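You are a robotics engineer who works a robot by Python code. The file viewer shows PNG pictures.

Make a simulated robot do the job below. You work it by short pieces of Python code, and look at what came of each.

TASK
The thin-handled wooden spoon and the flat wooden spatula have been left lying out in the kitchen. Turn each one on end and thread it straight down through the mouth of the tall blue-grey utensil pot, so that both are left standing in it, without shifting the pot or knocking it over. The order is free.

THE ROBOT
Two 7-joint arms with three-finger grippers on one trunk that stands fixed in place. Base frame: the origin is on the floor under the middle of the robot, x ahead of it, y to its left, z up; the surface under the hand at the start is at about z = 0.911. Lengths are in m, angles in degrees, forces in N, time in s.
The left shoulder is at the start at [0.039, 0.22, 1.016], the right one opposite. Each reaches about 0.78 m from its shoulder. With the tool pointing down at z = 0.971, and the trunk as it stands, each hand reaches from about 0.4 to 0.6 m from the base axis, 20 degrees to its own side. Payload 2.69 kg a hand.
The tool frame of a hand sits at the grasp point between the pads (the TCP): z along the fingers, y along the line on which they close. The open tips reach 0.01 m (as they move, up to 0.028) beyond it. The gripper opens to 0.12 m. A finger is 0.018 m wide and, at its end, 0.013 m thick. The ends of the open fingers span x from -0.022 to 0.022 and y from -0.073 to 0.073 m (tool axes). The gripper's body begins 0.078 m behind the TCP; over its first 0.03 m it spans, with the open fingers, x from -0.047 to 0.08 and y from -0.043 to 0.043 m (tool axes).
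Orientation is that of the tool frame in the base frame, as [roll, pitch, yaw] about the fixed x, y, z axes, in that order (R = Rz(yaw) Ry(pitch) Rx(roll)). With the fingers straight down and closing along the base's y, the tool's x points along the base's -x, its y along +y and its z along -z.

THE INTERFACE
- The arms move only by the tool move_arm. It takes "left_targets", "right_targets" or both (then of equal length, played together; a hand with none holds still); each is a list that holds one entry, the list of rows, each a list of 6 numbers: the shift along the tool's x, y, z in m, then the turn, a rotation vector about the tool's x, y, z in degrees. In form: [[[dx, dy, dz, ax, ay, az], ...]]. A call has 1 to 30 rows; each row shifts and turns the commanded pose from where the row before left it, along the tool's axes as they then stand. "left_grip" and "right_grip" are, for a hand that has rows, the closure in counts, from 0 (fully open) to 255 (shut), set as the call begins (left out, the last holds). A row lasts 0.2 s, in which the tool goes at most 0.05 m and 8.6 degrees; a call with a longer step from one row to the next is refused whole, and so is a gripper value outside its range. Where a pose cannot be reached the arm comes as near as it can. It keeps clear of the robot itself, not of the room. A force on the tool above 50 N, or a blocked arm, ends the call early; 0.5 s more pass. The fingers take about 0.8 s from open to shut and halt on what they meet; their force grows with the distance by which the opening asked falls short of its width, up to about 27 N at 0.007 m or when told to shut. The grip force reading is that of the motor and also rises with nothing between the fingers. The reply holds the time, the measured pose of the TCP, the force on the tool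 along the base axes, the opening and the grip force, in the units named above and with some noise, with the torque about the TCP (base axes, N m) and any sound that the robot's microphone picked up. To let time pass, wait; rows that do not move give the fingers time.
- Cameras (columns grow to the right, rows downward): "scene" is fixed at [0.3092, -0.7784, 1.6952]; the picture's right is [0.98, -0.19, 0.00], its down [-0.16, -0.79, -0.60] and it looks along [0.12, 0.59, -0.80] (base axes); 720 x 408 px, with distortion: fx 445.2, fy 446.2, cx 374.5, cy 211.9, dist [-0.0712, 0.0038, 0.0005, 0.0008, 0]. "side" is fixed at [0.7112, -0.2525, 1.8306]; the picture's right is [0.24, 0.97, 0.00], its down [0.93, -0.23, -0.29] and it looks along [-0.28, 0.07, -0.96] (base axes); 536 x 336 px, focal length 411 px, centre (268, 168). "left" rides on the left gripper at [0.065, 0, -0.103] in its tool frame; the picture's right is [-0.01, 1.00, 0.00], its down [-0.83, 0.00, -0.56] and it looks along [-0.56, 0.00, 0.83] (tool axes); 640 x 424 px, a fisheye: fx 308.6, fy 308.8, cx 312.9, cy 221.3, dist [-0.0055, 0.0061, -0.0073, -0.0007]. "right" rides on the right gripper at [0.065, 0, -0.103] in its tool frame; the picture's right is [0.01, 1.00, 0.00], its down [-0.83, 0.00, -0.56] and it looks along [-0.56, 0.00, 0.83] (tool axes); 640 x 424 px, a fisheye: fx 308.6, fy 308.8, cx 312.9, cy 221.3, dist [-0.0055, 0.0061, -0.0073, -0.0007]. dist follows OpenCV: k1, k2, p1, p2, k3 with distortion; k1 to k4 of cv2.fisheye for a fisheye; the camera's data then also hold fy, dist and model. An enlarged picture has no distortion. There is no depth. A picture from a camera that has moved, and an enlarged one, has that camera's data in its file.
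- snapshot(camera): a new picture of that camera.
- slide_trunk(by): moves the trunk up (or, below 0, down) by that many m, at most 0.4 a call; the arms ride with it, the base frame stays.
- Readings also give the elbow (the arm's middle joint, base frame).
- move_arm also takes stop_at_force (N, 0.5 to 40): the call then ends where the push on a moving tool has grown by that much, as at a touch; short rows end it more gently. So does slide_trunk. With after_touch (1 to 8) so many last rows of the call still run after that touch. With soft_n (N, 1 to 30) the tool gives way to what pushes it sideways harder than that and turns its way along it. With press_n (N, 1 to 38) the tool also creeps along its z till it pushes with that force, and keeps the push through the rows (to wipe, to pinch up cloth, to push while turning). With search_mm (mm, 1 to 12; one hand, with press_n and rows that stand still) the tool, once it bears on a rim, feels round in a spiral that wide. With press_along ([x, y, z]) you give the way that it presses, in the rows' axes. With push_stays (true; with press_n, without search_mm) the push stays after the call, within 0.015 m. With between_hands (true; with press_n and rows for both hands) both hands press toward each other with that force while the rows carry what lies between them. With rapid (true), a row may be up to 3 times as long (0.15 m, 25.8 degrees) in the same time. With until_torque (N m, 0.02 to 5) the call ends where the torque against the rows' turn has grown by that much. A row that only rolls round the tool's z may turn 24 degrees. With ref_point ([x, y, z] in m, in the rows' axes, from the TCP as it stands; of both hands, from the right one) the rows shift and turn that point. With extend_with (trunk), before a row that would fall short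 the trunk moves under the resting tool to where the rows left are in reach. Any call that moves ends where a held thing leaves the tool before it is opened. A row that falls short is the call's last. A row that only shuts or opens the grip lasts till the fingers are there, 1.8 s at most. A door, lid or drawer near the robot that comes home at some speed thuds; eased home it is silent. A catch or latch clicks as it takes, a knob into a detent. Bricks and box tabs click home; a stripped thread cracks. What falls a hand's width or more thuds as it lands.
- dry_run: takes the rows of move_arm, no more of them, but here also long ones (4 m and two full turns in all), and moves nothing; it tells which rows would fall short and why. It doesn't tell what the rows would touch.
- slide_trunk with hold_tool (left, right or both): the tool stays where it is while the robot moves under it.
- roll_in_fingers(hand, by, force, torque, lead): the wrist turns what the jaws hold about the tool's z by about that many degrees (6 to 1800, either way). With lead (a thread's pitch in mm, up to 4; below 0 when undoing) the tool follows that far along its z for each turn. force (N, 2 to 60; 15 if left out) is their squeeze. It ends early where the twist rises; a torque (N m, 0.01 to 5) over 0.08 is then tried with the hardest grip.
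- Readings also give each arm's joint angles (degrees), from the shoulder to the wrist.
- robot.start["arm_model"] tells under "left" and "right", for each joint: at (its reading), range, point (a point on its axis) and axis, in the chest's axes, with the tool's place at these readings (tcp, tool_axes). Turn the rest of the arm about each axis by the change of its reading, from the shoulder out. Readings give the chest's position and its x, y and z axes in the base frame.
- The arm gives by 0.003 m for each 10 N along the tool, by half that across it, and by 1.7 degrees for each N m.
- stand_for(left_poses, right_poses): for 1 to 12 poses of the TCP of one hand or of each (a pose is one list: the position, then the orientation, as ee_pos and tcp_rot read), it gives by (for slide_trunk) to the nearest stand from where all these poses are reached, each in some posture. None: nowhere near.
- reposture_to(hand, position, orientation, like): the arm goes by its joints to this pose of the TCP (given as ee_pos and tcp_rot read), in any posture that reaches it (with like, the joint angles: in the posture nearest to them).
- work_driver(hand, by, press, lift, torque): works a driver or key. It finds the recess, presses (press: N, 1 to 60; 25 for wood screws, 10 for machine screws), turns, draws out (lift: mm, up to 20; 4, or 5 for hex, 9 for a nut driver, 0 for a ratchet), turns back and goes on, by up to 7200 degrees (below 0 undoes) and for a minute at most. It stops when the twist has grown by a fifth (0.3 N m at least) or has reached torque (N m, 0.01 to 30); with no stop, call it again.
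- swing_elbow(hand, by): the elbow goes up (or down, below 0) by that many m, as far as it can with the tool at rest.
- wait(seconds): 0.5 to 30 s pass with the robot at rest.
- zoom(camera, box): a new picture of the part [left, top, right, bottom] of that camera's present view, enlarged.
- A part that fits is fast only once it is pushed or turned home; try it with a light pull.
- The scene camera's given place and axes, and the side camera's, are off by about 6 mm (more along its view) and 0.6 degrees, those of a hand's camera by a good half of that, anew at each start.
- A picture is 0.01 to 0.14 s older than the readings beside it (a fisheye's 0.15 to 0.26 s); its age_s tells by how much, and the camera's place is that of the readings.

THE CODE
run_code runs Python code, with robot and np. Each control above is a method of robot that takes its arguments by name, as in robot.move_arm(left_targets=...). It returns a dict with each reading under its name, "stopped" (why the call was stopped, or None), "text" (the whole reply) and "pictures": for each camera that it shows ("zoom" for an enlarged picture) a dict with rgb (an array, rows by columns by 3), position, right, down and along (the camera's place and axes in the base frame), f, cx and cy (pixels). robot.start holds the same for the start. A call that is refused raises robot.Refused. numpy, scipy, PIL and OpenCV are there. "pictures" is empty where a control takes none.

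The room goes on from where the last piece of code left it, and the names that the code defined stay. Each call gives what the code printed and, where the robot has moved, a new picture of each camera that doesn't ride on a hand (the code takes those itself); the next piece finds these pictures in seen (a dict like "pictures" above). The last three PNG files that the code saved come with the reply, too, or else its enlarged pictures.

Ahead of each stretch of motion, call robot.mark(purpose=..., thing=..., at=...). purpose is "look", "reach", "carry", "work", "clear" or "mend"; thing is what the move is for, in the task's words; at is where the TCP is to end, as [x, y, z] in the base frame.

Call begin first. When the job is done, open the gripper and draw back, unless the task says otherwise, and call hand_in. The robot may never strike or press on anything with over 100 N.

Request:
begin()

```text
The code runs in /workdir/runs/start0.
time_s: 0.0
left_ee_pos: [0.2778, -0.0469, 1.0999]
left_tcp_rot: [-180.0, 0.0, -179.9]
left_force: [0.0, -0.7, -0.1]
left_wrist_torque: [-0.01, -0.01, 0.01]
left_grip_width: 0.12
left_grasp_force: 0.0
left_joint angles: [169.6, 2.4, 80.7, 78.6, -31.4, -96.9, 74.9]
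left_elbow: [0.1946, 0.2033, 1.2619]
right_ee_pos: [0.3405, -0.3741, 1.1005]
right_tcp_rot: [180.0, 0.0, -180.0]
right_force: [0.0, -0.4, 0.4]
right_wrist_torque: [0.0, -0.01, 0.01]
right_grip_width: 0.12
right_grasp_force: 0.1
right_joint angles: [169.6, -17.9, -69.9, 83.7, 35.7, -99.1, -59.9]
right_elbow: [0.1959, -0.1569, 1.2536]
trunk travel left (down, up): [-0.383, 0.055]
chest position: [0.0202, -0.0007, 1.0231]
chest axes: [[0.935, 0.0004, -0.3546], [-0.0004, 1.0, 0.0], [0.3546, 0.0001, 0.935]]
at 0 s; pictures: scene, side
```

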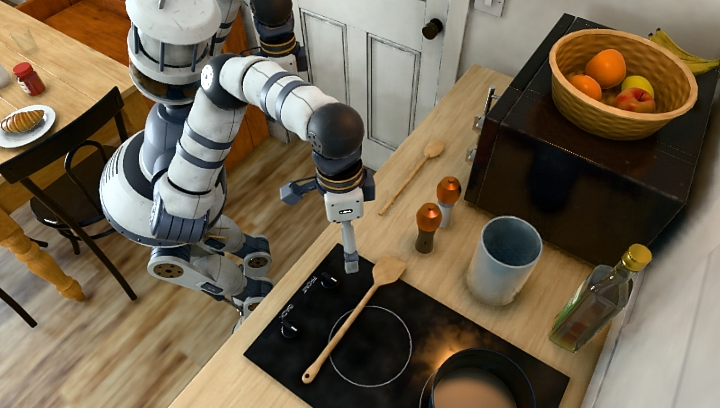

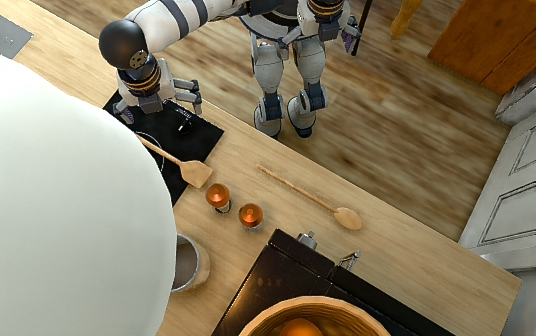

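```python
import numpy as np, cv2
from PIL import Image
print(robot.start.keys())
print(robot.start['arm_model'])
for k,p in robot.start['pictures'].items():
    print(k,{a:b for a,b in p.items() if a!='rgb'})
P={}
for c in ['scene','side','left','right']:
    P[c]=robot.snapshot(camera=c)['pictures'][c]
    print(c,{a:b for a,b in P[c].items() if a!='rgb'})
Image.fromarray(P['scene']['rgb']).resize((1440,816),Image.LANCZOS).save('a.png')
Image.fromarray(P['left']['rgb']).save('b.png')
Image.fromarray(P['right']['rgb']).save('c.png')
```

```text
dict_keys(['stopped', 'text', 'time_s', 'left_ee_pos', 'left_tcp_rot', 'left_force', 'left_wrist_torque', 'left_grip_width', 'left_grasp_force', 'left_joint angles', 'left_elbow', 'right_ee_pos', 'right_tcp_rot', 'right_force', 'right_wrist_torque', 'right_grip_width', 'right_grasp_force', 'right_joint angles', 'right_elbow', 'trunk travel left (down, up)', 'chest position', 'chest axes', 'pictures', 'arm_model'])
{'left': {'at': [169.6, 2.38, 80.67, 78.59, -31.38, -96.93, 74.91], 'range': [[-66.0, 170.0], [-23.0, 147.0], [-147.0, 147.0], [2.0, 144.0], [-164.0, 164.0], [-115.0, 115.0], [-172.0, 172.0]], 'point': [[0.02, 0.1542, 0.0], [0.02, 0.2202, 0.0], [0.0358, 0.2238, 0.0859], [0.0773, 0.2044, 0.2865], [0.0985, 0.1287, 0.3313], [0.1349, -0.0465, 0.3689], [0.1544, -0.0465, 0.3174]], 'axis': [[0.0, -1.0, 0.0], [-0.9836, 0.0, 0.1806], [-0.1804, -0.0416, -0.9827], [0.9693, 0.162, -0.1848], [-0.1993, 0.9582, -0.2052], [-0.9025, -0.2611, -0.3426], [-0.3551, 0.0005, 0.9348]], 'slides': [False, False, False, False, False, False, False], 'tcp': [0.2132, -0.0466, 0.1628], 'tool_axes': [[-0.9348, -0.0008, -0.3551], [-0.0005, 1.0, -0.0008], [0.3551, -0.0005, -0.9348]]}, 'right': {'at': [169.6, -17.9, -69.88, 83.73, 35.72, -99.05, -59.95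], 'range': [[-66.0, 170.0], [-23.0, 147.0], [-147.0, 147.0], [2.0, 144.0], [-164.0, 164.0], [-115.0, 115.0], [-172.0, 172.0]], 'point': [[0.02, -0.1542, 0.0], [0.02, -0.2202, 0.0], [0.035, -0.1934, 0.0818], [0.0811, -0.156, 0.2788], [0.1197, -0.2181, 0.3322], [0.1941, -0.3743, 0.3912], [0.2136, -0.3743, 0.3398]], 'axis': [[0.0, -1.0, 0.0], [0.9836, 0.0, -0.1806], [0.1718, 0.3074, 0.9359], [0.9044, 0.3273, -0.2736], [0.4069, -0.8546, 0.3226], [-0.8091, -0.5011, -0.3069], [0.3546, 0.0, -0.935]], 'slides': [False, False, False, False, False, False, False], 'tcp': [0.2723, -0.3743, 0.1851], 'tool_axes': [[-0.935, -0.0004, -0.3546], [-0.0004, 1.0, -0.0001], [0.3546, 0.0, -0.935]]}}
scene {'position': array([ 0.3092, -0.7784,  1.6952]), 'right': array([ 0.9808, -0.1948,  0.    ]), 'down': array([-0.1562, -0.7866, -0.5974]), 'along': array([ 0.1164,  0.586 , -0.8019]), 'f': 445.2, 'cx': 374.5, 'cy': 211.9, 'fy': 446.2, 'dist': array([-0.0712,  0.0038,  0.0005,  0.0008,  0.    ]), 'model': 'radial', 'age_s': 0.02}
right {'position': array([ 0.2769, -0.3747,  1.2033]), 'right': array([-0.006 ,  1.    , -0.0011]), 'down': array([0.8302, 0.0056, 0.5574]), 'along': array([ 0.5574,  0.0025, -0.8302]), 'f': 308.6, 'cx': 312.9, 'cy': 221.3, 'fy': 308.8, 'dist': array([-0.0055,  0.0061, -0.0073, -0.0007]), 'model': 'fisheye', 'age_s': 0.194}
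left {'position': array([ 0.2115, -0.0462,  1.2018]), 'right': array([ 2.5e-03,  1.0e+00, -9.0e-04]), 'down': array([ 0.8307, -0.0015,  0.5567]), 'along': array([ 0.5567, -0.0023, -0.8307]), 'f': 308.6, 'cx': 312.9, 'cy': 221.3, 'fy': 308.8, 'dist': array([-0.0055,  0.0061, -0.0073, -0.0007]), 'model': 'fisheye', 'age_s': 0.219}
side {'position': array([ 0.7112, -0.2525,  1.8306]), 'right': array([0.2398, 0.9708, 0.    ]), 'down': array([ 0.9299, -0.2297, -0.2872]), 'along': array([-0.2788,  0.0689, -0.9579]), 'f': 410.9, 'cx': 268.0, 'cy': 168.0, 'age_s': 0.019}
scene {'position': array([ 0.3092, -0.7784,  1.6952]), 'right': array([ 0.9808, -0.1948,  0.    ]), 'down': array([-0.1562, -0.7866, -0.5974]), 'along': array([ 0.1164,  0.586 , -0.8019]), 'f': 445.2, 'cx': 374.5, 'cy': 211.9, 'fy': 446.2, 'dist': array([-0.0712,  0.0038,  0.0005,  0.0008,  0.    ]), 'model': 'radial', 'age_s': 0.02}
side {'position': array([ 0.7112, -0.2525,  1.8306]), 'right': array([0.2398, 0.9708, 0.    ]), 'down': array([ 0.9299, -0.2297, -0.2872]), 'along': array([-0.2788,  0.0689, -0.9579]), 'f': 410.9, 'cx': 268.0, 'cy': 168.0, 'age_s': 0.019}
left {'position': array([ 0.2115, -0.0462,  1.2018]), 'right': array([ 2.5e-03,  1.0e+00, -9.0e-04]), 'down': array([ 0.8307, -0.0015,  0.5567]), 'along': array([ 0.5567, -0.0023, -0.8307]), 'f': 308.6, 'cx': 312.9, 'cy': 221.3, 'fy': 308.8, 'dist': array([-0.0055,  0.0061, -0.0073, -0.0007]), 'model': 'fisheye', 'age_s': 0.219}
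right {'position': array([ 0.2769, -0.3747,  1.2033]), 'right': array([-0.006 ,  1.    , -0.0011]), 'down': array([0.8302, 0.0056, 0.5574]), 'along': array([ 0.5574,  0.0025, -0.8302]), 'f': 308.6, 'cx': 312.9, 'cy': 221.3, 'fy': 308.8, 'dist': array([-0.0055,  0.0061, -0.0073, -0.0007]), 'model': 'fisheye', 'age_s': 0.194}
at 0 s; pictures: a.png, b.png, c.png
```

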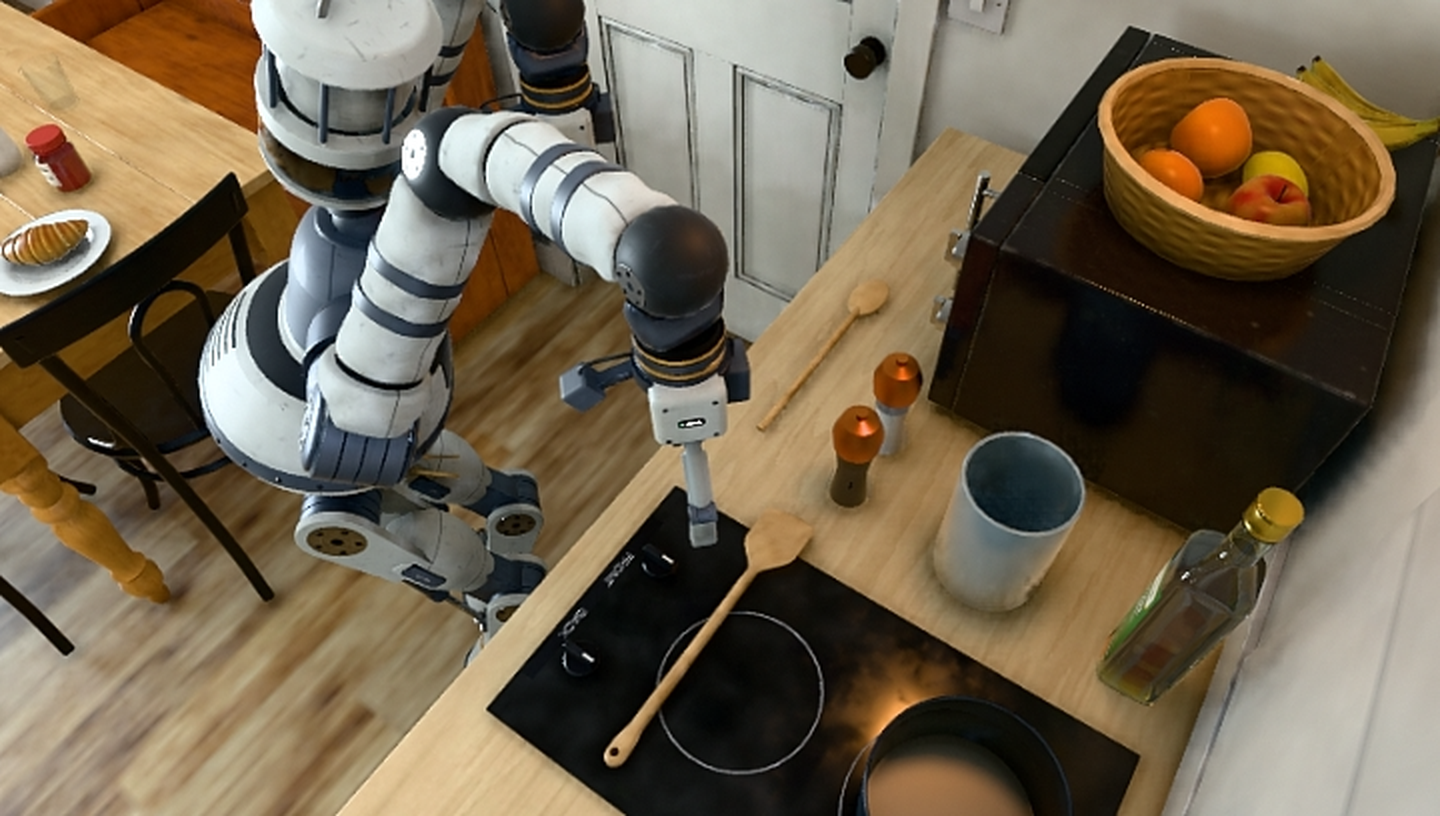

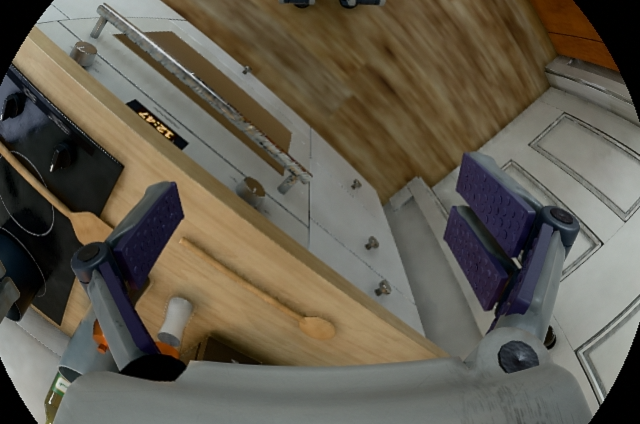

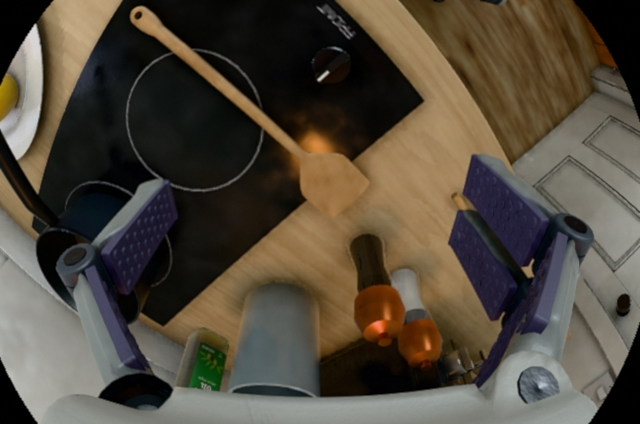

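```python
from scipy.spatial.transform import Rotation as Rot
def ray(p,u,v):
    fx=p['f'];fy=p.get('fy',fx)
    K=np.array([[fx,0,p['cx']],[0,fy,p['cy']],[0,0,1.]])
    pt=np.array([[[u,v]]],float)
    m=p.get('model')
    if m=='fisheye': x,y=cv2.fisheye.undistortPoints(pt,K,np.array(p['dist'],float))[0,0]
    elif m=='radial': x,y=cv2.undistortPoints(pt,K,np.array(p['dist'],float))[0,0]
    else: x,y=(u-p['cx'])/fx,(v-p['cy'])/fy
    d=x*np.array(p['right'])+y*np.array(p['down'])+np.array(p['along'])
    return np.array(p['position']),d/np.linalg.norm(d)
def onz(p,u,v,z):
    o,d=ray(p,u,v);return o+d*(z-o[2])/d[2]
def proj(p,X):
    X=np.atleast_2d(X)-np.array(p['position'])
    c=np.stack([X@p['right'],X@p['down'],X@p['along']],1)
    fx=p['f'];fy=p.get('fy',fx)
    K=np.array([[fx,0,p['cx']],[0,fy,p['cy']],[0,0,1.]])
    m=p.get('model')
    if m=='fisheye':
        r=np.hypot(c[:,0],c[:,1]);th=np.arctan2(r,c[:,2]);k=p['dist']
        td=th*(1+k[0]*th**2+k[1]*th**4+k[2]*th**6+k[3]*th**8)
        return np.stack([fx*td*c[:,0]/r+p['cx'],fy*td*c[:,1]/r+p['cy']],1)
    d=np.array(p['dist'],float) if m=='radial' else np.zeros(5)
    return cv2.projectPoints(c,np.zeros(3),np.zeros(3),K,d)[0][:,0]
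def tri(obs):
    A=np.zeros((3,3));b=np.zeros(3);rs=[ray(*o) for o in obs]
    for o,d in rs:
        M=np.eye(3)-np.outer(d,d);A+=M;b+=M@o
    X=np.linalg.solve(A,b)
    return X,[round(float(np.linalg.norm(np.cross(X-o,d))),4) for o,d in rs]
Z={}
def zoom(name,cam,box):
    p=robot.zoom(camera=cam,box=box)['pictures']['zoom'];Z[name]=p
    Image.fromarray(p['rgb']).save(name+'.png');print(name,p['rgb'].shape,{a:b for a,b in p.items() if a!='rgb'});return p
np.set_printoptions(precision=4,suppress=True)
zoom('s_spoon','scene',[355,125,475,235]);zoom('s_spat','scene',[285,245,425,395]);zoom('s_pot','scene',[445,200,565,320]);
```

```text
s_spoon (411, 720, 3) {'position': array([ 0.3092, -0.7784,  1.6952]), 'right': array([ 0.9808, -0.1948,  0.    ]), 'down': array([-0.1562, -0.7866, -0.5974]), 'along': array([ 0.1164,  0.586 , -0.8019]), 'f': 1659.5, 'cx': 207.9, 'cy': 325.1, 'age_s': 0.02}
s_spat (411, 720, 3) {'position': array([ 0.3092, -0.7784,  1.6952]), 'right': array([ 0.9808, -0.1948,  0.    ]), 'down': array([-0.1562, -0.7866, -0.5974]), 'along': array([ 0.1164,  0.586 , -0.8019]), 'f': 1201.5, 'cx': 413.7, 'cy': -89.2, 'age_s': 0.02}
s_pot (411, 720, 3) {'position': array([ 0.3092, -0.7784,  1.6952]), 'right': array([ 0.9808, -0.1948,  0.    ]), 'down': array([-0.1562, -0.7866, -0.5974]), 'along': array([ 0.1164,  0.586 , -0.8019]), 'f': 1505.0, 'cx': -86.8, 'cy': 40.6, 'age_s': 0.02}
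at 0 s; pictures: s_spoon.png, s_spat.png, s_pot.png
```

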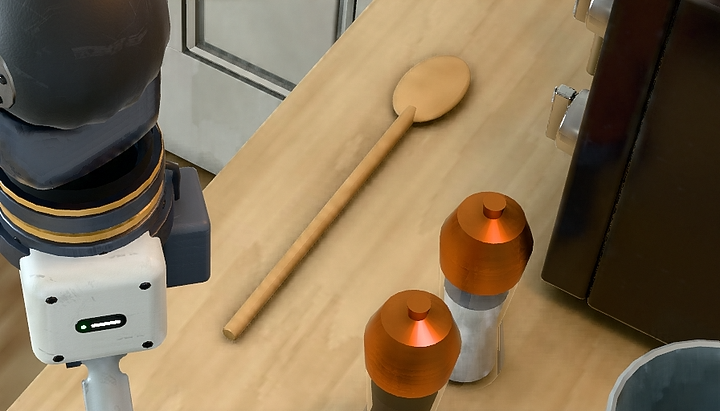

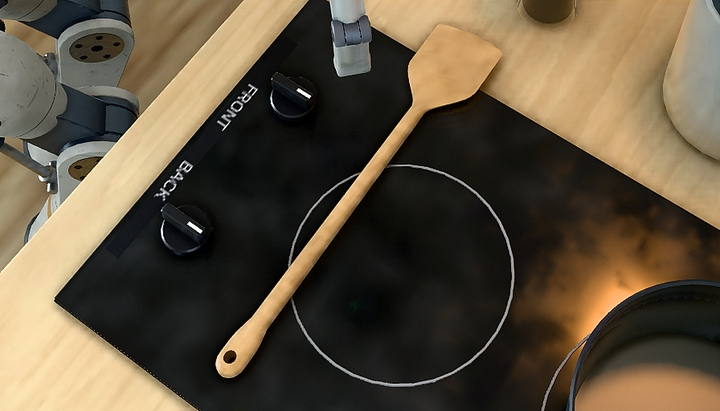

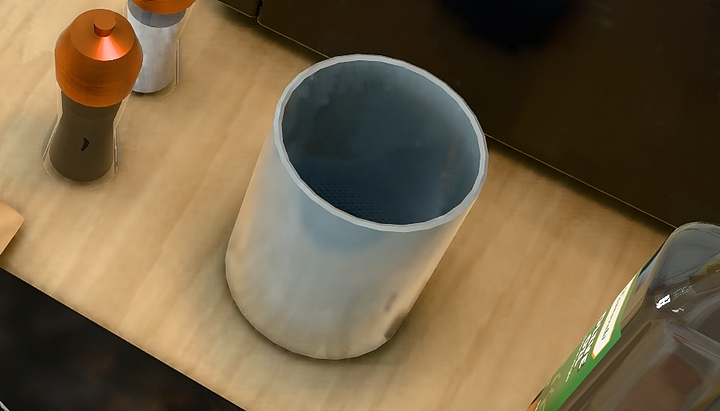

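```python
zoom('d_spoon','side',[245,145,375,245]);zoom('d_spat','side',[125,115,275,240]);zoom('d_pot','side',[140,215,260,305]);
```

```text
d_spoon (336, 536, 3) {'position': array([ 0.7112, -0.2525,  1.8306]), 'right': array([0.2398, 0.9708, 0.    ]), 'down': array([ 0.9299, -0.2297, -0.2872]), 'along': array([-0.2788,  0.0689, -0.9579]), 'f': 1380.5, 'cx': 126.9, 'cy': 77.3, 'age_s': 0.019}
d_spat (336, 536, 3) {'position': array([ 0.7112, -0.2525,  1.8306]), 'right': array([0.2398, 0.9708, 0.    ]), 'down': array([ 0.9299, -0.2297, -0.2872]), 'along': array([-0.2788,  0.0689, -0.9579]), 'f': 1104.4, 'cx': 450.8, 'cy': 142.5, 'age_s': 0.019}
d_pot (336, 536, 3) {'position': array([ 0.7112, -0.2525,  1.8306]), 'right': array([0.2398, 0.9708, 0.    ]), 'down': array([ 0.9299, -0.2297, -0.2872]), 'along': array([-0.2788,  0.0689, -0.9579]), 'f': 1533.9, 'cx': 521.9, 'cy': -175.5, 'age_s': 0.019}
at 0 s; pictures: d_spoon.png, d_spat.png, d_pot.png
```

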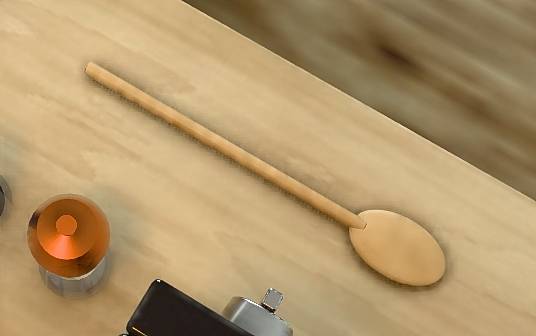

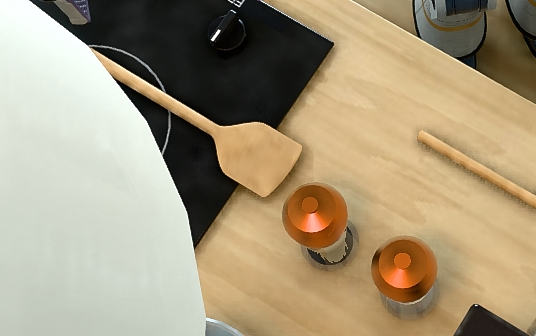

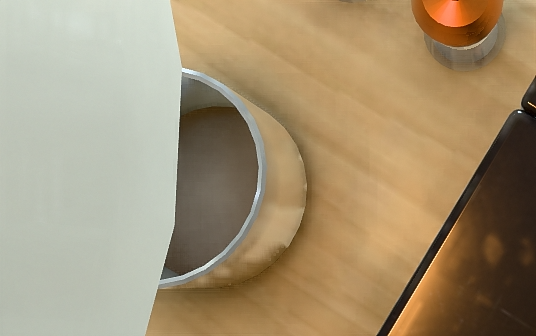

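```python
zoom('r_spat','right',[110,0,390,230]);zoom('r_pot','right',[200,225,460,410]);zoom('l_spoon','left',[160,220,360,360]);
```

```text
r_spat (640, 640, 3) {'position': array([ 0.2769, -0.3747,  1.2033]), 'right': array([-0.006 ,  1.    , -0.0011]), 'down': array([0.8302, 0.0056, 0.5574]), 'along': array([ 0.5574,  0.0025, -0.8302]), 'f': 485.1, 'cx': 487.7, 'cy': 577.8, 'age_s': 0.194}
r_pot (640, 640, 3) {'position': array([ 0.2769, -0.3747,  1.2033]), 'right': array([-0.006 ,  1.    , -0.0011]), 'down': array([0.8302, 0.0056, 0.5574]), 'along': array([ 0.5574,  0.0025, -0.8302]), 'f': 609.6, 'cx': 271.1, 'cy': 79.8, 'age_s': 0.194}
l_spoon (640, 640, 3) {'position': array([ 0.2115, -0.0462,  1.2018]), 'right': array([ 0.0025,  1.    , -0.0009]), 'down': array([ 0.8307, -0.0015,  0.5567]), 'along': array([ 0.5567, -0.0023, -0.8307]), 'f': 850.7, 'cx': 499.2, 'cy': 95.4, 'age_s': 0.219}
at 0 s; pictures: r_spat.png, r_pot.png, l_spoon.png
```

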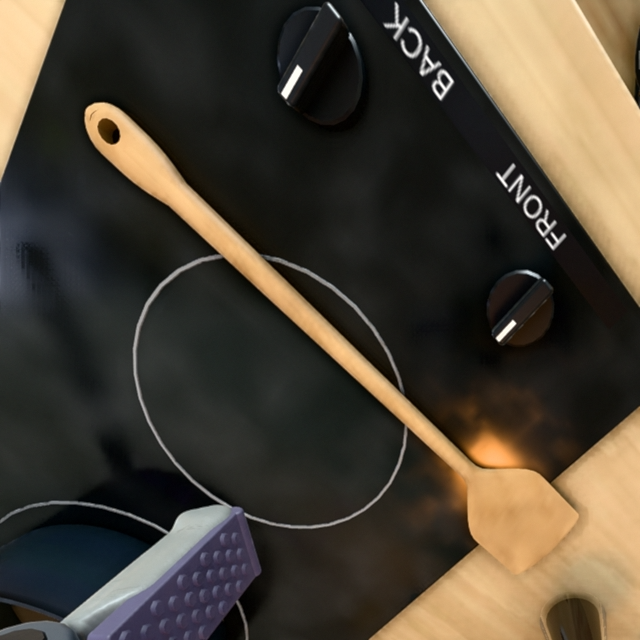

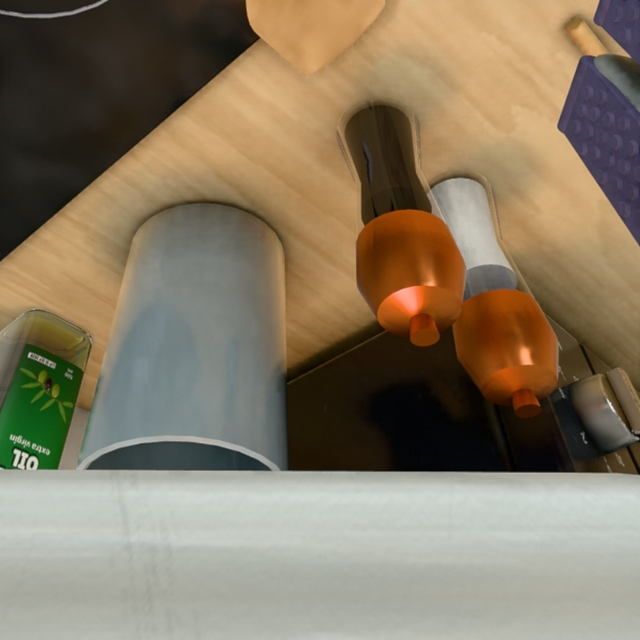

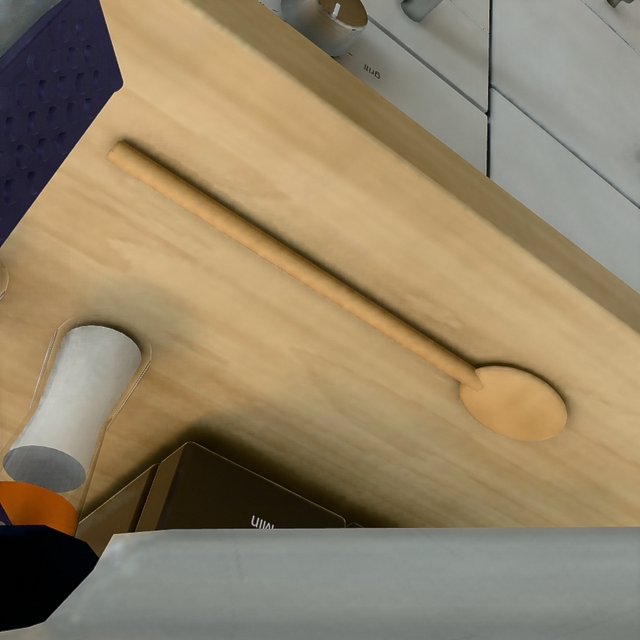

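```python
pts={
'spoon_end':[('s_spoon',229,333),('d_spoon',88,68),('l_spoon',115,150),('r_pot',575,22)],
'spoon_neck':[('s_spoon',412,109),('d_spoon',364,226),('l_spoon',480,384)],
'spoon_tip':[('s_spoon',459,59),('d_spoon',443,274),('l_spoon',564,423)],
'spat_hole':[('s_spat',230,357),('r_spat',108,131)],
'spat_end':[('s_spat',221,374),('r_spat',91,105)],
'spat_neck':[('s_spat',419,106),('d_spat',217,132),('r_spat',472,474)],
'spat_c1':[('s_spat',439,24),('d_spat',302,147),('r_spat',579,517)],
'spat_c2':[('s_spat',502,53),('d_spat',265,197),('r_spat',517,575)],
'mill1':[('s_spoon',418,301),('d_spat',310,205),('r_pot',425,338)],
'mill2':[('s_spoon',494,201),('d_spat',402,261),('r_pot',528,410)],
'hobcorner':[('d_spat',334,44)],
}
for k,o in pts.items():
    ob=[(Z[n],u,v) for n,u,v in o]
    print(k,tri(ob) if len(ob)>1 else '')
    for q in ob: print('     ',onz(*q,0.917))
print('hobc',tri([(Z['d_spat'],334,44),(P['scene'],338,243.5),(P['right'],424,100),(P['left'],124,165)]))
```

```text
spoon_end (array([ 0.4328, -0.2117,  0.9127]), [0.0027, 0.0018, 0.0004, 0.0014])
      [ 0.4331 -0.2177  0.917 ]
      [ 0.4323 -0.2113  0.917 ]
      [ 0.4297 -0.2089  0.917 ]
      [ 0.431  -0.2125  0.917 ]
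spoon_neck (array([ 0.5859, -0.0583,  0.914 ]), [0.0028, 0.0024, 0.0013])
      [ 0.5858 -0.0643  0.917 ]
      [ 0.5842 -0.0577  0.917 ]
      [ 0.5836 -0.0575  0.917 ]
spoon_tip (array([ 0.63  , -0.0134,  0.907 ]), [0.0038, 0.0033, 0.0023])
      [ 0.6286 -0.026   0.917 ]
      [ 0.6276 -0.0161  0.917 ]
      [ 0.6166 -0.0123  0.917 ]
spat_hole (array([ 0.238 , -0.5356,  0.9282]), [0.0026, 0.0026])
      [ 0.2396 -0.5324  0.917 ]
      [ 0.2337 -0.5422  0.917 ]
spat_end (array([ 0.2299, -0.5428,  0.9222]), [0.0035, 0.0035])
      [ 0.233  -0.5417  0.917 ]
      [ 0.2254 -0.5459  0.917 ]
spat_neck (array([ 0.3901, -0.3828,  0.9198]), [0.0017, 0.0026, 0.0012])
      [ 0.3917 -0.3825  0.917 ]
      [ 0.3875 -0.3811  0.917 ]
      [ 0.3915 -0.3841  0.917 ]
spat_c1 (array([ 0.4199, -0.3143,  0.9154]), [0.0024, 0.0026, 0.0014])
      [ 0.4201 -0.3179  0.917 ]
      [ 0.4185 -0.3124  0.917 ]
      [ 0.4207 -0.3143  0.917 ]
spat_c2 (array([ 0.4588, -0.3535,  0.9258]), [0.0026, 0.0032, 0.0017])
      [ 0.4608 -0.3516  0.917 ]
      [ 0.4544 -0.3519  0.917 ]
      [ 0.4666 -0.3531  0.917 ]
mill1 (array([ 0.5069, -0.3092,  1.0505]), [0.003, 0.0027, 0.0018])
      [ 0.5474 -0.2165  0.917 ]
      [ 0.4704 -0.3161  0.917 ]
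      [ 0.714  -0.2508  0.917 ]
mill2 (array([ 0.5627, -0.2536,  1.0506]), [0.0035, 0.0024, 0.0021])
      [ 0.6146 -0.1502  0.917 ]
      [ 0.536  -0.2512  0.917 ]
      [ 0.8208 -0.1435  0.917 ]
hobcorner 
      [ 0.3319 -0.2655  0.917 ]
hobc (array([ 0.3299, -0.2667,  0.9084]), [0.0018, 0.0033, 0.0016, 0.0015])
at 0 s; pictures: none, as the robot has not moved
```

```python
from scipy.optimize import least_squares
rim={'s_pot':[(274,130),(285,91),(319,63),(360,55),(400,61),(440,80),(471,109),(488,155),(478,195),(444,224),(400,232),(360,225),(320,205),(290,173)],
'd_pot':[(183,69),(210,77),(241,99),(262,139),(267,180),(257,222),(230,258),(195,281),(163,289)],
'r_pot':[(79,467),(105,447),(140,438),(176,435),(215,439),(250,450),(279,468)]}
def res(x):
    r=[]
    for n,l in rim.items():
        for u,v in l:
            q=onz(Z[n],u,v,x[2]);r.append(np.hypot(q[0]-x[0],q[1]-x[1])-x[3])
    return r
s=least_squares(res,[0.6,-0.4,1.07,0.055]);print(s.x,np.array(res(s.x)))
base={'s_pot':[(225,268),(233,298),(255,329),(290,351),(330,359),(365,353),(392,337)],'d_pot':[(285,129),(302,162),(306,190),(299,230),(278,261),(250,281)],'r_pot':[(135,233),(160,211),(205,201),(250,212),(279,236)]}
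for zz in (0.905,0.911):
  for n,l in base.items():
    Q=np.array([onz(Z[n],u,v,zz) for u,v in l]);t=least_squares(lambda x:np.hypot(Q[:,0]-x[0],Q[:,1]-x[1])-x[2],[0.6,-0.4,0.05]);print(zz,n,t.x)
for zz in (1.06,1.07,1.08,1.09):
  for n,l in rim.items():
    Q=np.array([onz(Z[n],u,v,zz) for u,v in l]);t=least_squares(lambda x:np.hypot(Q[:,0]-x[0],Q[:,1]-x[1])-x[2],[0.6,-0.4,0.05]);print(zz,n,t.x)
zoom('s_wide','scene',[400,0,720,408]);
Image.fromarray(P['side']['rgb']).resize((1072,672),Image.LANCZOS).save('a.png')
```

```text
[ 0.6196 -0.4185  1.0619  0.0535] [-0.0005 -0.0024 -0.0037 -0.0045 -0.0048 -0.0041 -0.0025 -0.0009  0.0007
  0.0023  0.0026  0.0022  0.0018  0.0004  0.0021  0.0035  0.005   0.0048
  0.0049  0.0046  0.0026  0.0007 -0.0011 -0.0015 -0.0023 -0.003  -0.0024
 -0.0022 -0.002  -0.0004]
0.905 s_pot [ 0.6231 -0.4149  0.0538]
0.905 d_pot [ 0.6181 -0.4166  0.0552]
0.905 r_pot [ 0.6333 -0.419   0.0561]
0.911 s_pot [ 0.6207 -0.4177  0.0533]
0.911 d_pot [ 0.6187 -0.4156  0.0548]
0.911 r_pot [ 0.6262 -0.4181  0.055 ]
1.06 s_pot [ 0.6193 -0.4207  0.0526]
1.06 d_pot [ 0.6193 -0.4131  0.0533]
1.06 r_pot [ 0.6271 -0.4185  0.0544]
1.07 s_pot [ 0.6144 -0.4264  0.0518]
1.07 d_pot [ 0.6204 -0.4111  0.0526]
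1.07 r_pot [ 0.6026 -0.4155  0.0506]
1.08 s_pot [ 0.6096 -0.432   0.051 ]
1.08 d_pot [ 0.6216 -0.409   0.0519]
1.08 r_pot [ 0.5782 -0.4124  0.0468]
1.09 s_pot [ 0.6047 -0.4376  0.0502]
1.09 d_pot [ 0.6228 -0.4069  0.0512]
1.09 r_pot [ 0.5538 -0.4094  0.043 ]
s_wide (411, 720, 3) {'position': array([ 0.3092, -0.7784,  1.6952]), 'right': array([ 0.9808, -0.1948,  0.    ]), 'down': array([-0.1562, -0.7866, -0.5974]), 'along': array([ 0.1164,  0.586 , -0.8019]), 'f': 422.5, 'cx': 334.3, 'cy': 214.2, 'age_s': 0.02}
at 0 s; pictures: s_wide.png, a.png
```

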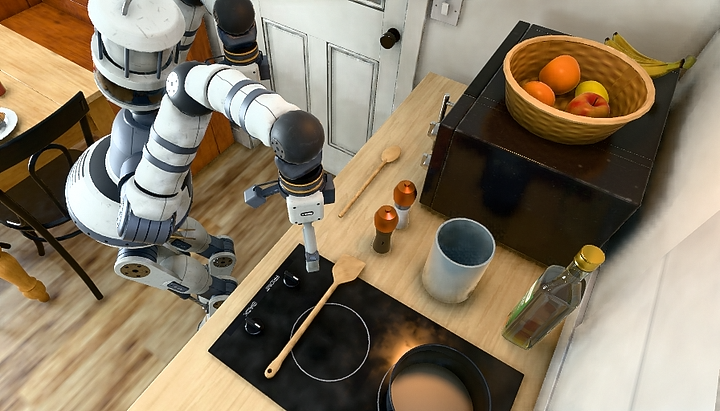

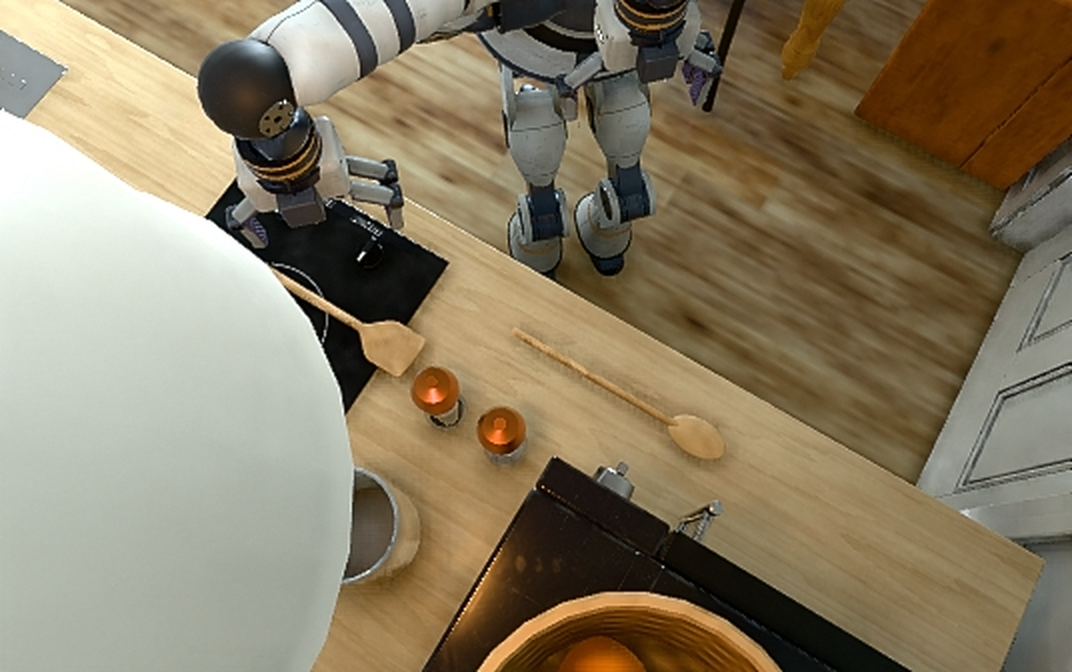

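```python
S=P['scene'];D=P['side']
print('oven top front corner',tri([(S,972/2,232/2),(D,536/2,487/2)]))
print('oven bottom front corner',tri([(S,929/2,400/2),(D,555/2,458/2)]))
print('oven handle',tri([(S,984/2,178/2),(D,716/2,508/2)]))
print('oven back bottom',onz(S,1190/2,530/2,0.906),'oven back top',onz(S,1372/2,405/2,1.13))
print('bottle base',onz(S,1140/2,670/2,0.906),'cap',[onz(S,1280/2,507/2,z) for z in (1.12,1.15,1.18)])
print('pan',onz(S,965/2,810/2,1.0),onz(S,935/2,698/2,1.0))
print('knobs',tri([(Z['s_spat'],292,92),(Z['r_spat'],522,310)]),tri([(Z['s_spat'],185,222),(Z['r_spat'],310,55)]))
print('edge',onz(S,340/2,815/2,0.906),onz(S,948/2,128/2,0.906))
print('wall',onz(S,1165/2,815/2,0.906))
def pose(r,h='right'):
    return np.array(r[h+'_ee_pos'],float),Rot.from_euler('xyz',r[h+'_tcp_rot'],degrees=True)
def frame(z,x):
    z=np.array(z,float);z/=np.linalg.norm(z);x=np.array(x,float);x-=z*(x@z);x/=np.linalg.norm(x)
    return Rot.from_matrix(np.stack([x,np.cross(z,x),z],1))
def rows_of(p0,R0,poses):
    rows=[]
    for p,R in poses:
        rows.append([*map(float,R0.inv().apply(np.array(p)-p0)),*map(float,(R0.inv()*R).as_rotvec(degrees=True))]);p0,R0=np.array(p),R
    return rows
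def hz(yaw,pitch=0):
    a,b=np.radians([yaw,pitch]);return np.array([np.cos(a)*np.cos(b),np.sin(a)*np.cos(b),-np.sin(b)])
p0,R0=pose(robot.start)
for sg in (1,-1):
  for yaw in (-20,10,30):
    Rg=frame([0,0,-1],sg*hz(45));Rv=frame(hz(yaw),[0,0,sg])
    ps=[([0.37,-0.403,1.0],Rg),([0.37,-0.403,0.94],Rg),([0.37,-0.403,1.1],Rg),([0.62,-0.418,1.30],Rv),([0.62,-0.418,1.11],Rv),([0.52,-0.418,1.2],Rv),([0.565,-0.08,1.1],Rg),([0.565,-0.08,0.93],Rg),([0.55,-0.1,1.15],Rg),([0.62,-0.418,1.30],Rv),([0.62,-0.418,1.11],Rv)]
    r=robot.dry_run(right_targets=[rows_of(p0,R0,ps)]);print(sg,yaw,r['text'])
print(r.keys())
```

```text
oven top front corner (array([ 0.6309, -0.2287,  1.1655]), [0.0111, 0.0111])
oven bottom front corner (array([ 0.6052, -0.2135,  0.9326]), [0.0195, 0.0195])
oven handle (array([ 0.6912, -0.0903,  1.1162]), [0.0027, 0.0027])
oven back bottom [ 0.8436 -0.424   0.906 ] oven back top [ 0.9045 -0.4472  1.13  ]
bottle base [ 0.7252 -0.5523  0.906 ] cap [array([ 0.779 , -0.5161,  1.12  ]), array([ 0.7545, -0.5298,  1.15  ]), array([ 0.73  , -0.5434,  1.18  ])]
pan [ 0.4982 -0.6532  1.    ] [ 0.5026 -0.5664  1.    ]
knobs (array([ 0.3024, -0.3572,  0.9234]), [0.0012, 0.0012]) (array([ 0.2177, -0.4444,  0.9353]), [0.0036, 0.0036])
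edge [ 0.0006 -0.5406  0.906 ] [0.8214 0.2788 0.906 ]
wall [ 0.6904 -0.6772  0.906 ]
1 -20 right hand would fall short: row 5, 6, 7, 8, 9, 10, 11 (row 5: the arm would meet the other arm; short by 0.178 m and 0.0 degrees; another posture of the arm reaches the last pose; with extend_with the robot looks for a place from which the rows are in reach)
1 10 right hand would fall short: row 7, 8, 9, 10 (row 7: the arm would meet the other arm; short by 0.137 m and 37.0 degrees; another posture of the arm reaches the last pose; with extend_with the robot looks for a place from which the rows are in reach)
1 30 right hand would fall short: row 4, 7, 8, 9, 10 (row 4: the arm is stretched; short by 0.047 m and 13.0 degrees; another posture of the arm reaches the last pose; with extend_with the robot looks for a place from which the rows are in reach)
-1 -20 right hand would fall short: row 5, 6, 7, 8, 9, 10, 11 (row 5: the arm would meet the other arm; short by 0.178 m and 0.0 degrees; another posture of the arm reaches the last pose; with extend_with the robot looks for a place from which the rows are in reach)
-1 10 right hand would fall short: row 7, 8, 9, 10 (row 7: the arm would meet the other arm; short by 0.148 m and 40.0 degrees; another posture of the arm reaches the last pose; with extend_with the robot looks for a place from which the rows are in reach)
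-1 30 right hand would fall short: row 4, 7, 8, 9, 10 (row 4: the arm is stretched; short by 0.05 m and 14.0 degrees; another posture of the arm reaches the last pose; with extend_with the robot looks for a place from which the rows are in reach)
dict_keys(['stopped', 'text', 'right hand would fall short', 'pictures'])
at 0 s; pictures: scene, side
```

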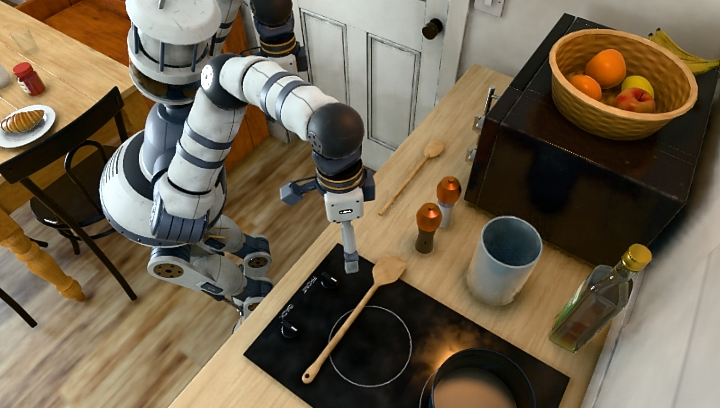

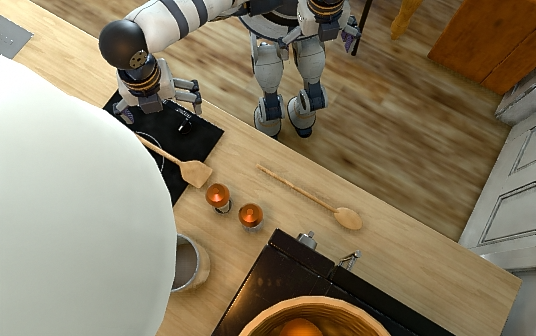

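```python
AM=robot.start['arm_model']
CH=[np.array(robot.start['chest position']),np.array(robot.start['chest axes']).T]
def fk(q,h='right'):
    m=AM[h];R=np.eye(3);t=np.zeros(3);pts=[];ax=[]
    for i in range(7):
        a=np.array(m['axis'][i]);a=a/np.linalg.norm(a);c=np.array(m['point'][i])
        pts.append(R@c+t);ax.append(R@a)
        Ri=Rot.from_rotvec(a*np.radians(q[i]-m['at'][i])).as_matrix()
        t=R@(c-Ri@c)+t;R=R@Ri
    p=R@np.array(m['tcp'])+t;T=R@np.array(m['tool_axes']).T
    c,A=CH
    return A@p+c,Rot.from_matrix(A@T),np.array(pts)@A.T+c,np.array(ax)@A.T
q0=np.array(robot.start['right_joint angles']);f=fk(q0);print(f[0],f[1].as_euler('xyz',degrees=True),f[2])
def ik(q,p,R,h='right'):
    rg=np.array(AM[h]['range']);qs=q.copy()
    def r(x):
        f=fk(x,h);return np.r_[(f[0]-p)*1000,(R*f[1].inv()).as_rotvec()*200,(x-qs)*0.05]
    s=least_squares(r,np.clip(q,rg[:,0]+.01,rg[:,1]-.01),bounds=(rg[:,0],rg[:,1]));return s.x,np.linalg.norm(s.fun[:6])
def interp(p0,R0,p1,R1,ds=0.04,da=7.5):
    p1=np.array(p1,float);rv=(R0.inv()*R1).as_rotvec();n=int(max(1,np.ceil(np.linalg.norm(p1-p0)/ds),np.ceil(np.degrees(np.linalg.norm(rv))/da)))
    return [(p0+(p1-p0)*k/n,R0*Rot.from_rotvec(rv*k/n)) for k in range(1,n+1)]
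def sim(q,ps,h='right'):
    p,R=fk(q,h)[:2]
    for p1,R1 in ps:
        for a,b in interp(p,R,p1,R1): q,e=ik(q,a,b,h)
        p,R=np.array(p1,float),R1;f=fk(q,h)
        print(np.round(p,3),np.round(q),'err',round(e,1),'elb',np.round(f[2][3],2),'wr',np.round(f[2][5],2))
    return q
for sg in (1,-1):
  for yaw in (10,):
    Rg=frame([0,0,-1],sg*hz(45));Rv=frame(hz(yaw),[0,0,sg])
    ps=[([0.37,-0.403,1.0],Rg),([0.37,-0.403,0.94],Rg),([0.37,-0.403,1.1],Rg),([0.62,-0.418,1.30],Rv),([0.62,-0.418,1.11],Rv),([0.52,-0.418,1.2],Rv),([0.565,-0.08,1.1],Rg),([0.565,-0.08,0.93],Rg),([0.55,-0.1,1.15],Rg),([0.62,-0.418,1.30],Rv),([0.62,-0.418,1.11],Rv)]
    print(sg,yaw);sim(q0,ps)
for sg in (1,-1):
    e=list(frame(hz(-48),[0,0,sg]).as_euler('xyz',degrees=True))
    print(robot.stand_for(left_poses=[[0.62,-0.418,1.28]+e,[0.62,-0.418,1.11]+e])['text'])
```

```text
[ 0.3405 -0.3748  1.0998] [179.9962  -0.0262 179.9942] [[ 0.039  -0.1549  1.016 ]
 [ 0.039  -0.2209  1.016 ]
 [ 0.082  -0.1941  1.0872]
 [ 0.1949 -0.1566  1.255 ]
 [ 0.25   -0.2187  1.2913]
 [ 0.3405 -0.3748  1.3202]
 [ 0.3405 -0.3748  1.2652]]
1 10
[ 0.37  -0.403  1.   ] [ 141.  -19.  -91.   92.   60. -100.   59.] err 0.0 elb [ 0.28 -0.15  1.16] wr [ 0.37 -0.4   1.22]
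[ 0.37  -0.403  0.94 ] [136. -21. -88. 100.  65. -93.  56.] err 0.0 elb [ 0.29 -0.14  1.14] wr [ 0.37 -0.4   1.16]
[ 0.37  -0.403  1.1  ] [ 150.  -12.  -95.   73.   55. -113.   66.] err 0.0 elb [ 0.26 -0.19  1.2 ] wr [ 0.37 -0.4   1.32]
[ 0.62  -0.418  1.3  ] [159.   1. -70.  58. 124. -65. 102.] err 0.0 elb [ 0.24 -0.25  1.23] wr [ 0.4  -0.46  1.3 ]
[ 0.62  -0.418  1.11 ] [148.  -3. -60.  88. 143. -77.  70.] err 0.0 elb [ 0.28 -0.23  1.18] wr [ 0.4  -0.46  1.11]
[ 0.52  -0.418  1.2  ] [164.  -9. -70. 101. 130. -86.  76.] err 0.0 elb [ 0.22 -0.2   1.24] wr [ 0.3  -0.46  1.2 ]
[ 0.565 -0.08   1.1  ] [ 145.  -17.  -56.   12.   63. -109.  144.] err 43.3 elb [ 0.28 -0.16  1.16] wr [ 0.51 -0.1   1.3 ]
[ 0.565 -0.08   0.93 ] [131. -23. -58.  21.  61. -99. 140.] err 0.1 elb [ 0.31 -0.13  1.1 ] wr [ 0.57 -0.08  1.15]
[ 0.55 -0.1   1.15] [ 150.  -16.  -59.   12.   65. -113.  142.] err 51.1 elb [ 0.27 -0.17  1.19] wr [ 0.48 -0.12  1.35]
[ 0.62  -0.418  1.3  ] [168.   7. -50.  58. 107. -55.  97.] err 0.0 elb [ 0.21 -0.28  1.25] wr [ 0.4  -0.46  1.3 ]
[ 0.62  -0.418  1.11 ] [161.   7. -42.  88. 130. -65.  56.] err 0.0 elb [ 0.24 -0.27  1.22] wr [ 0.4  -0.46  1.11]
-1 10
[ 0.37  -0.403  1.   ] [ 168.  -11.  -55.   92.   33.  -78. -101.] err 0.0 elb [ 0.21 -0.19  1.25] wr [ 0.37 -0.4   1.22]
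[ 0.37  -0.403  0.94 ] [ 165.  -10.  -52.  100.   37.  -68. -104.] err 0.0 elb [ 0.22 -0.19  1.24] wr [ 0.37 -0.4   1.16]
[ 0.37  -0.403  1.1  ] [170.  -9. -62.  73.  31. -98. -98.] err 0.0 elb [ 0.2  -0.2   1.26] wr [ 0.37 -0.4   1.32]
[ 0.62  -0.418  1.3  ] [167.   5. -54.  58. 110. -57. -83.] err 0.0 elb [ 0.21 -0.27  1.25] wr [ 0.4  -0.46  1.3 ]
[ 0.62  -0.418  1.11 ] [ 159.    5.  -45.   88.  133.  -67. -122.] err 0.0 elb [ 0.25 -0.26  1.22] wr [ 0.4  -0.46  1.11]
[ 0.52  -0.418  1.2  ] [ 170.   -6.  -64.  101.  125.  -81. -108.] err 0.0 elb [ 0.2  -0.21  1.26] wr [ 0.3  -0.46  1.2 ]
[ 0.565 -0.08   1.1  ] [ 145.  -17.  -56.   12.   62. -109.  -36.] err 43.3 elb [ 0.28 -0.16  1.16] wr [ 0.51 -0.1   1.3 ]
[ 0.565 -0.08   0.93 ] [131. -23. -57.  21.  61. -99. -40.] err 0.1 elb [ 0.31 -0.13  1.1 ] wr [ 0.57 -0.08  1.15]
[ 0.55 -0.1   1.15] [ 150.  -16.  -59.   12.   65. -113.  -38.] err 51.1 elb [ 0.27 -0.17  1.19] wr [ 0.48 -0.12  1.35]
[ 0.62  -0.418  1.3  ] [168.   7. -49.  58. 106. -55. -83.] err 0.0 elb [ 0.21 -0.28  1.25] wr [ 0.4  -0.46  1.3 ]
[ 0.62  -0.418  1.11 ] [ 161.    7.  -41.   88.  130.  -65. -124.] err 0.0 elb [ 0.24 -0.28  1.22] wr [ 0.4  -0.46  1.11]
by: None
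by: None
at 0 s; pictures: scene, side
```

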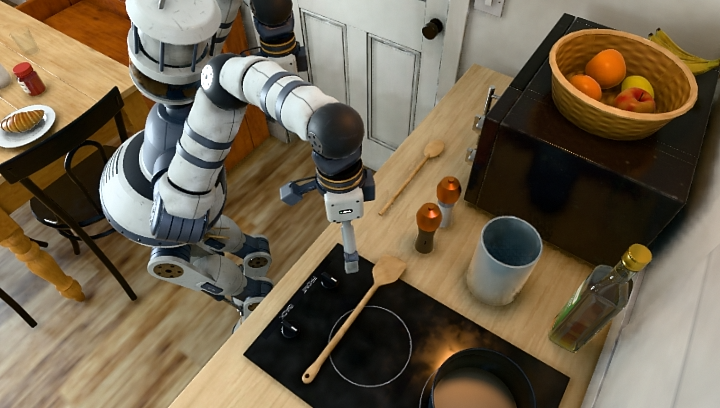

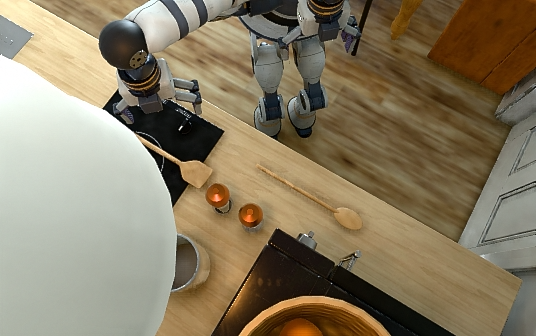

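```python
from scipy.interpolate import PchipInterpolator, CubicSpline
from scipy.spatial.transform import RotationSpline
def path(p0,R0,wps,ds=0.04,da=8.0,n=None):
    ps=np.array([p0]+[w[0] for w in wps],float);Rs=[R0]+[w[1] for w in wps]
    seg=[max(np.linalg.norm(ps[i+1]-ps[i])/ds,np.degrees((Rs[i].inv()*Rs[i+1]).magnitude())/da,1e-3) for i in range(len(wps))]
    t=np.r_[0,np.cumsum(seg)]
    fp=PchipInterpolator(t,ps);Rm=Rs[len(Rs)//2]
    fr=PchipInterpolator(t,np.array([(Rm.inv()*R).as_rotvec() for R in Rs]))
    tt=np.linspace(0,t[-1],600);pp=fp(tt);RR=Rm*Rot.from_rotvec(fr(tt))
    c=np.r_[0,np.cumsum(np.maximum(np.linalg.norm(np.diff(pp,axis=0),axis=1)/ds,np.degrees((RR[:-1].inv()*RR[1:]).magnitude())/da)+1e-9)]
    def prof(n):
        k=np.arange(n);return np.minimum(1,np.minimum(k+1,n-k)/2.6)
    if n is None:
        n=1
        while prof(n).sum()<c[-1]: n+=1
    s=np.cumsum(prof(n));s=s/s[-1]*c[-1];ts=np.interp(s,c,tt)
    return [(fp(x),Rm*Rot.from_rotvec(fr(x))) for x in ts]
def show(r):
    for k in ['stopped','time_s','right_ee_pos','right_tcp_rot','right_force','right_wrist_torque','right_grip_width','right_grasp_force','right_joint angles','right_elbow','left_ee_pos','chest position']: print(k,r.get(k))
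    for l in r['text'].split('\n'):
        if not l.startswith(('left_','right_','time_s','chest','trunk')): print('  >',l)
    CH[0]=np.array(r['chest position']);CH[1]=np.array(r['chest axes']).T
pl,Rl=pose(robot.start,'left')
Rg=frame([0,0,-1],hz(45))
for yaw in (0,10):
 for L in ([0.29,0.10,1.10],[0.30,0.16,1.10]):
  Rv=frame(hz(yaw),[0,0,1])
  ps=[([0.367,-0.406,1.0],Rg),([0.367,-0.406,0.94],Rg),([0.367,-0.406,1.05],Rg),([0.598,-0.42,1.29],Rv),([0.598,-0.42,1.11],Rv),([0.52,-0.43,1.15],Rv),([0.48,-0.25,1.16],frame(hz(30,45),[0,0,1])),([0.53,-0.115,1.0],Rg),([0.567,-0.077,0.935],Rg),([0.53,-0.115,1.0],Rg),([0.52,-0.17,1.2],frame(hz(40,40),[0,0,1])),([0.598,-0.42,1.29],Rv),([0.598,-0.42,1.11],Rv)]
  r=robot.dry_run(right_targets=[rows_of(p0,R0,ps)],left_targets=[rows_of(pl,Rl,[(L,Rl)]*len(ps))]);print(yaw,L,r['text'])
sim(np.array(robot.start['left_joint angles']),[([0.30,0.16,1.1],Rl)],'left')
```

```text
0 [0.29, 0.1, 1.1] right hand would fall short: row 7, 8, 9, 10, 11, 12 (row 7: the arm would meet the robot's body; short by 0.065 m and 19.0 degrees; another posture of the arm reaches the last pose; with extend_with the robot looks for a place from which the rows are in reach)
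0 [0.3, 0.16, 1.1] right hand would fall short: row 7, 8, 9, 10, 11, 12 (row 7: the arm would meet the robot's body; short by 0.065 m and 19.0 degrees; another posture of the arm reaches the last pose; with extend_with the robot looks for a place from which the rows are in reach)
10 [0.29, 0.1, 1.1] right hand would fall short: row 7, 8, 9, 10, 11, 12 (row 7: the arm would meet the robot's body; short by 0.037 m and 10.0 degrees; another posture of the arm reaches the last pose; with extend_with the robot looks for a place from which the rows are in reach)
10 [0.3, 0.16, 1.1] right hand would fall short: row 7, 8, 9, 10, 11, 12 (row 7: the arm would meet the robot's body; short by 0.037 m and 10.0 degrees; another posture of the arm reaches the last pose; with extend_with the robot looks for a place from which the rows are in reach)
[0.3  0.16 1.1 ] [ 170.   38.   77.   99.  -40. -106.   63.] err 0.0 elb [0.17 0.38 1.22] wr [0.3  0.16 1.32]
at 0 s; pictures: scene, side
```

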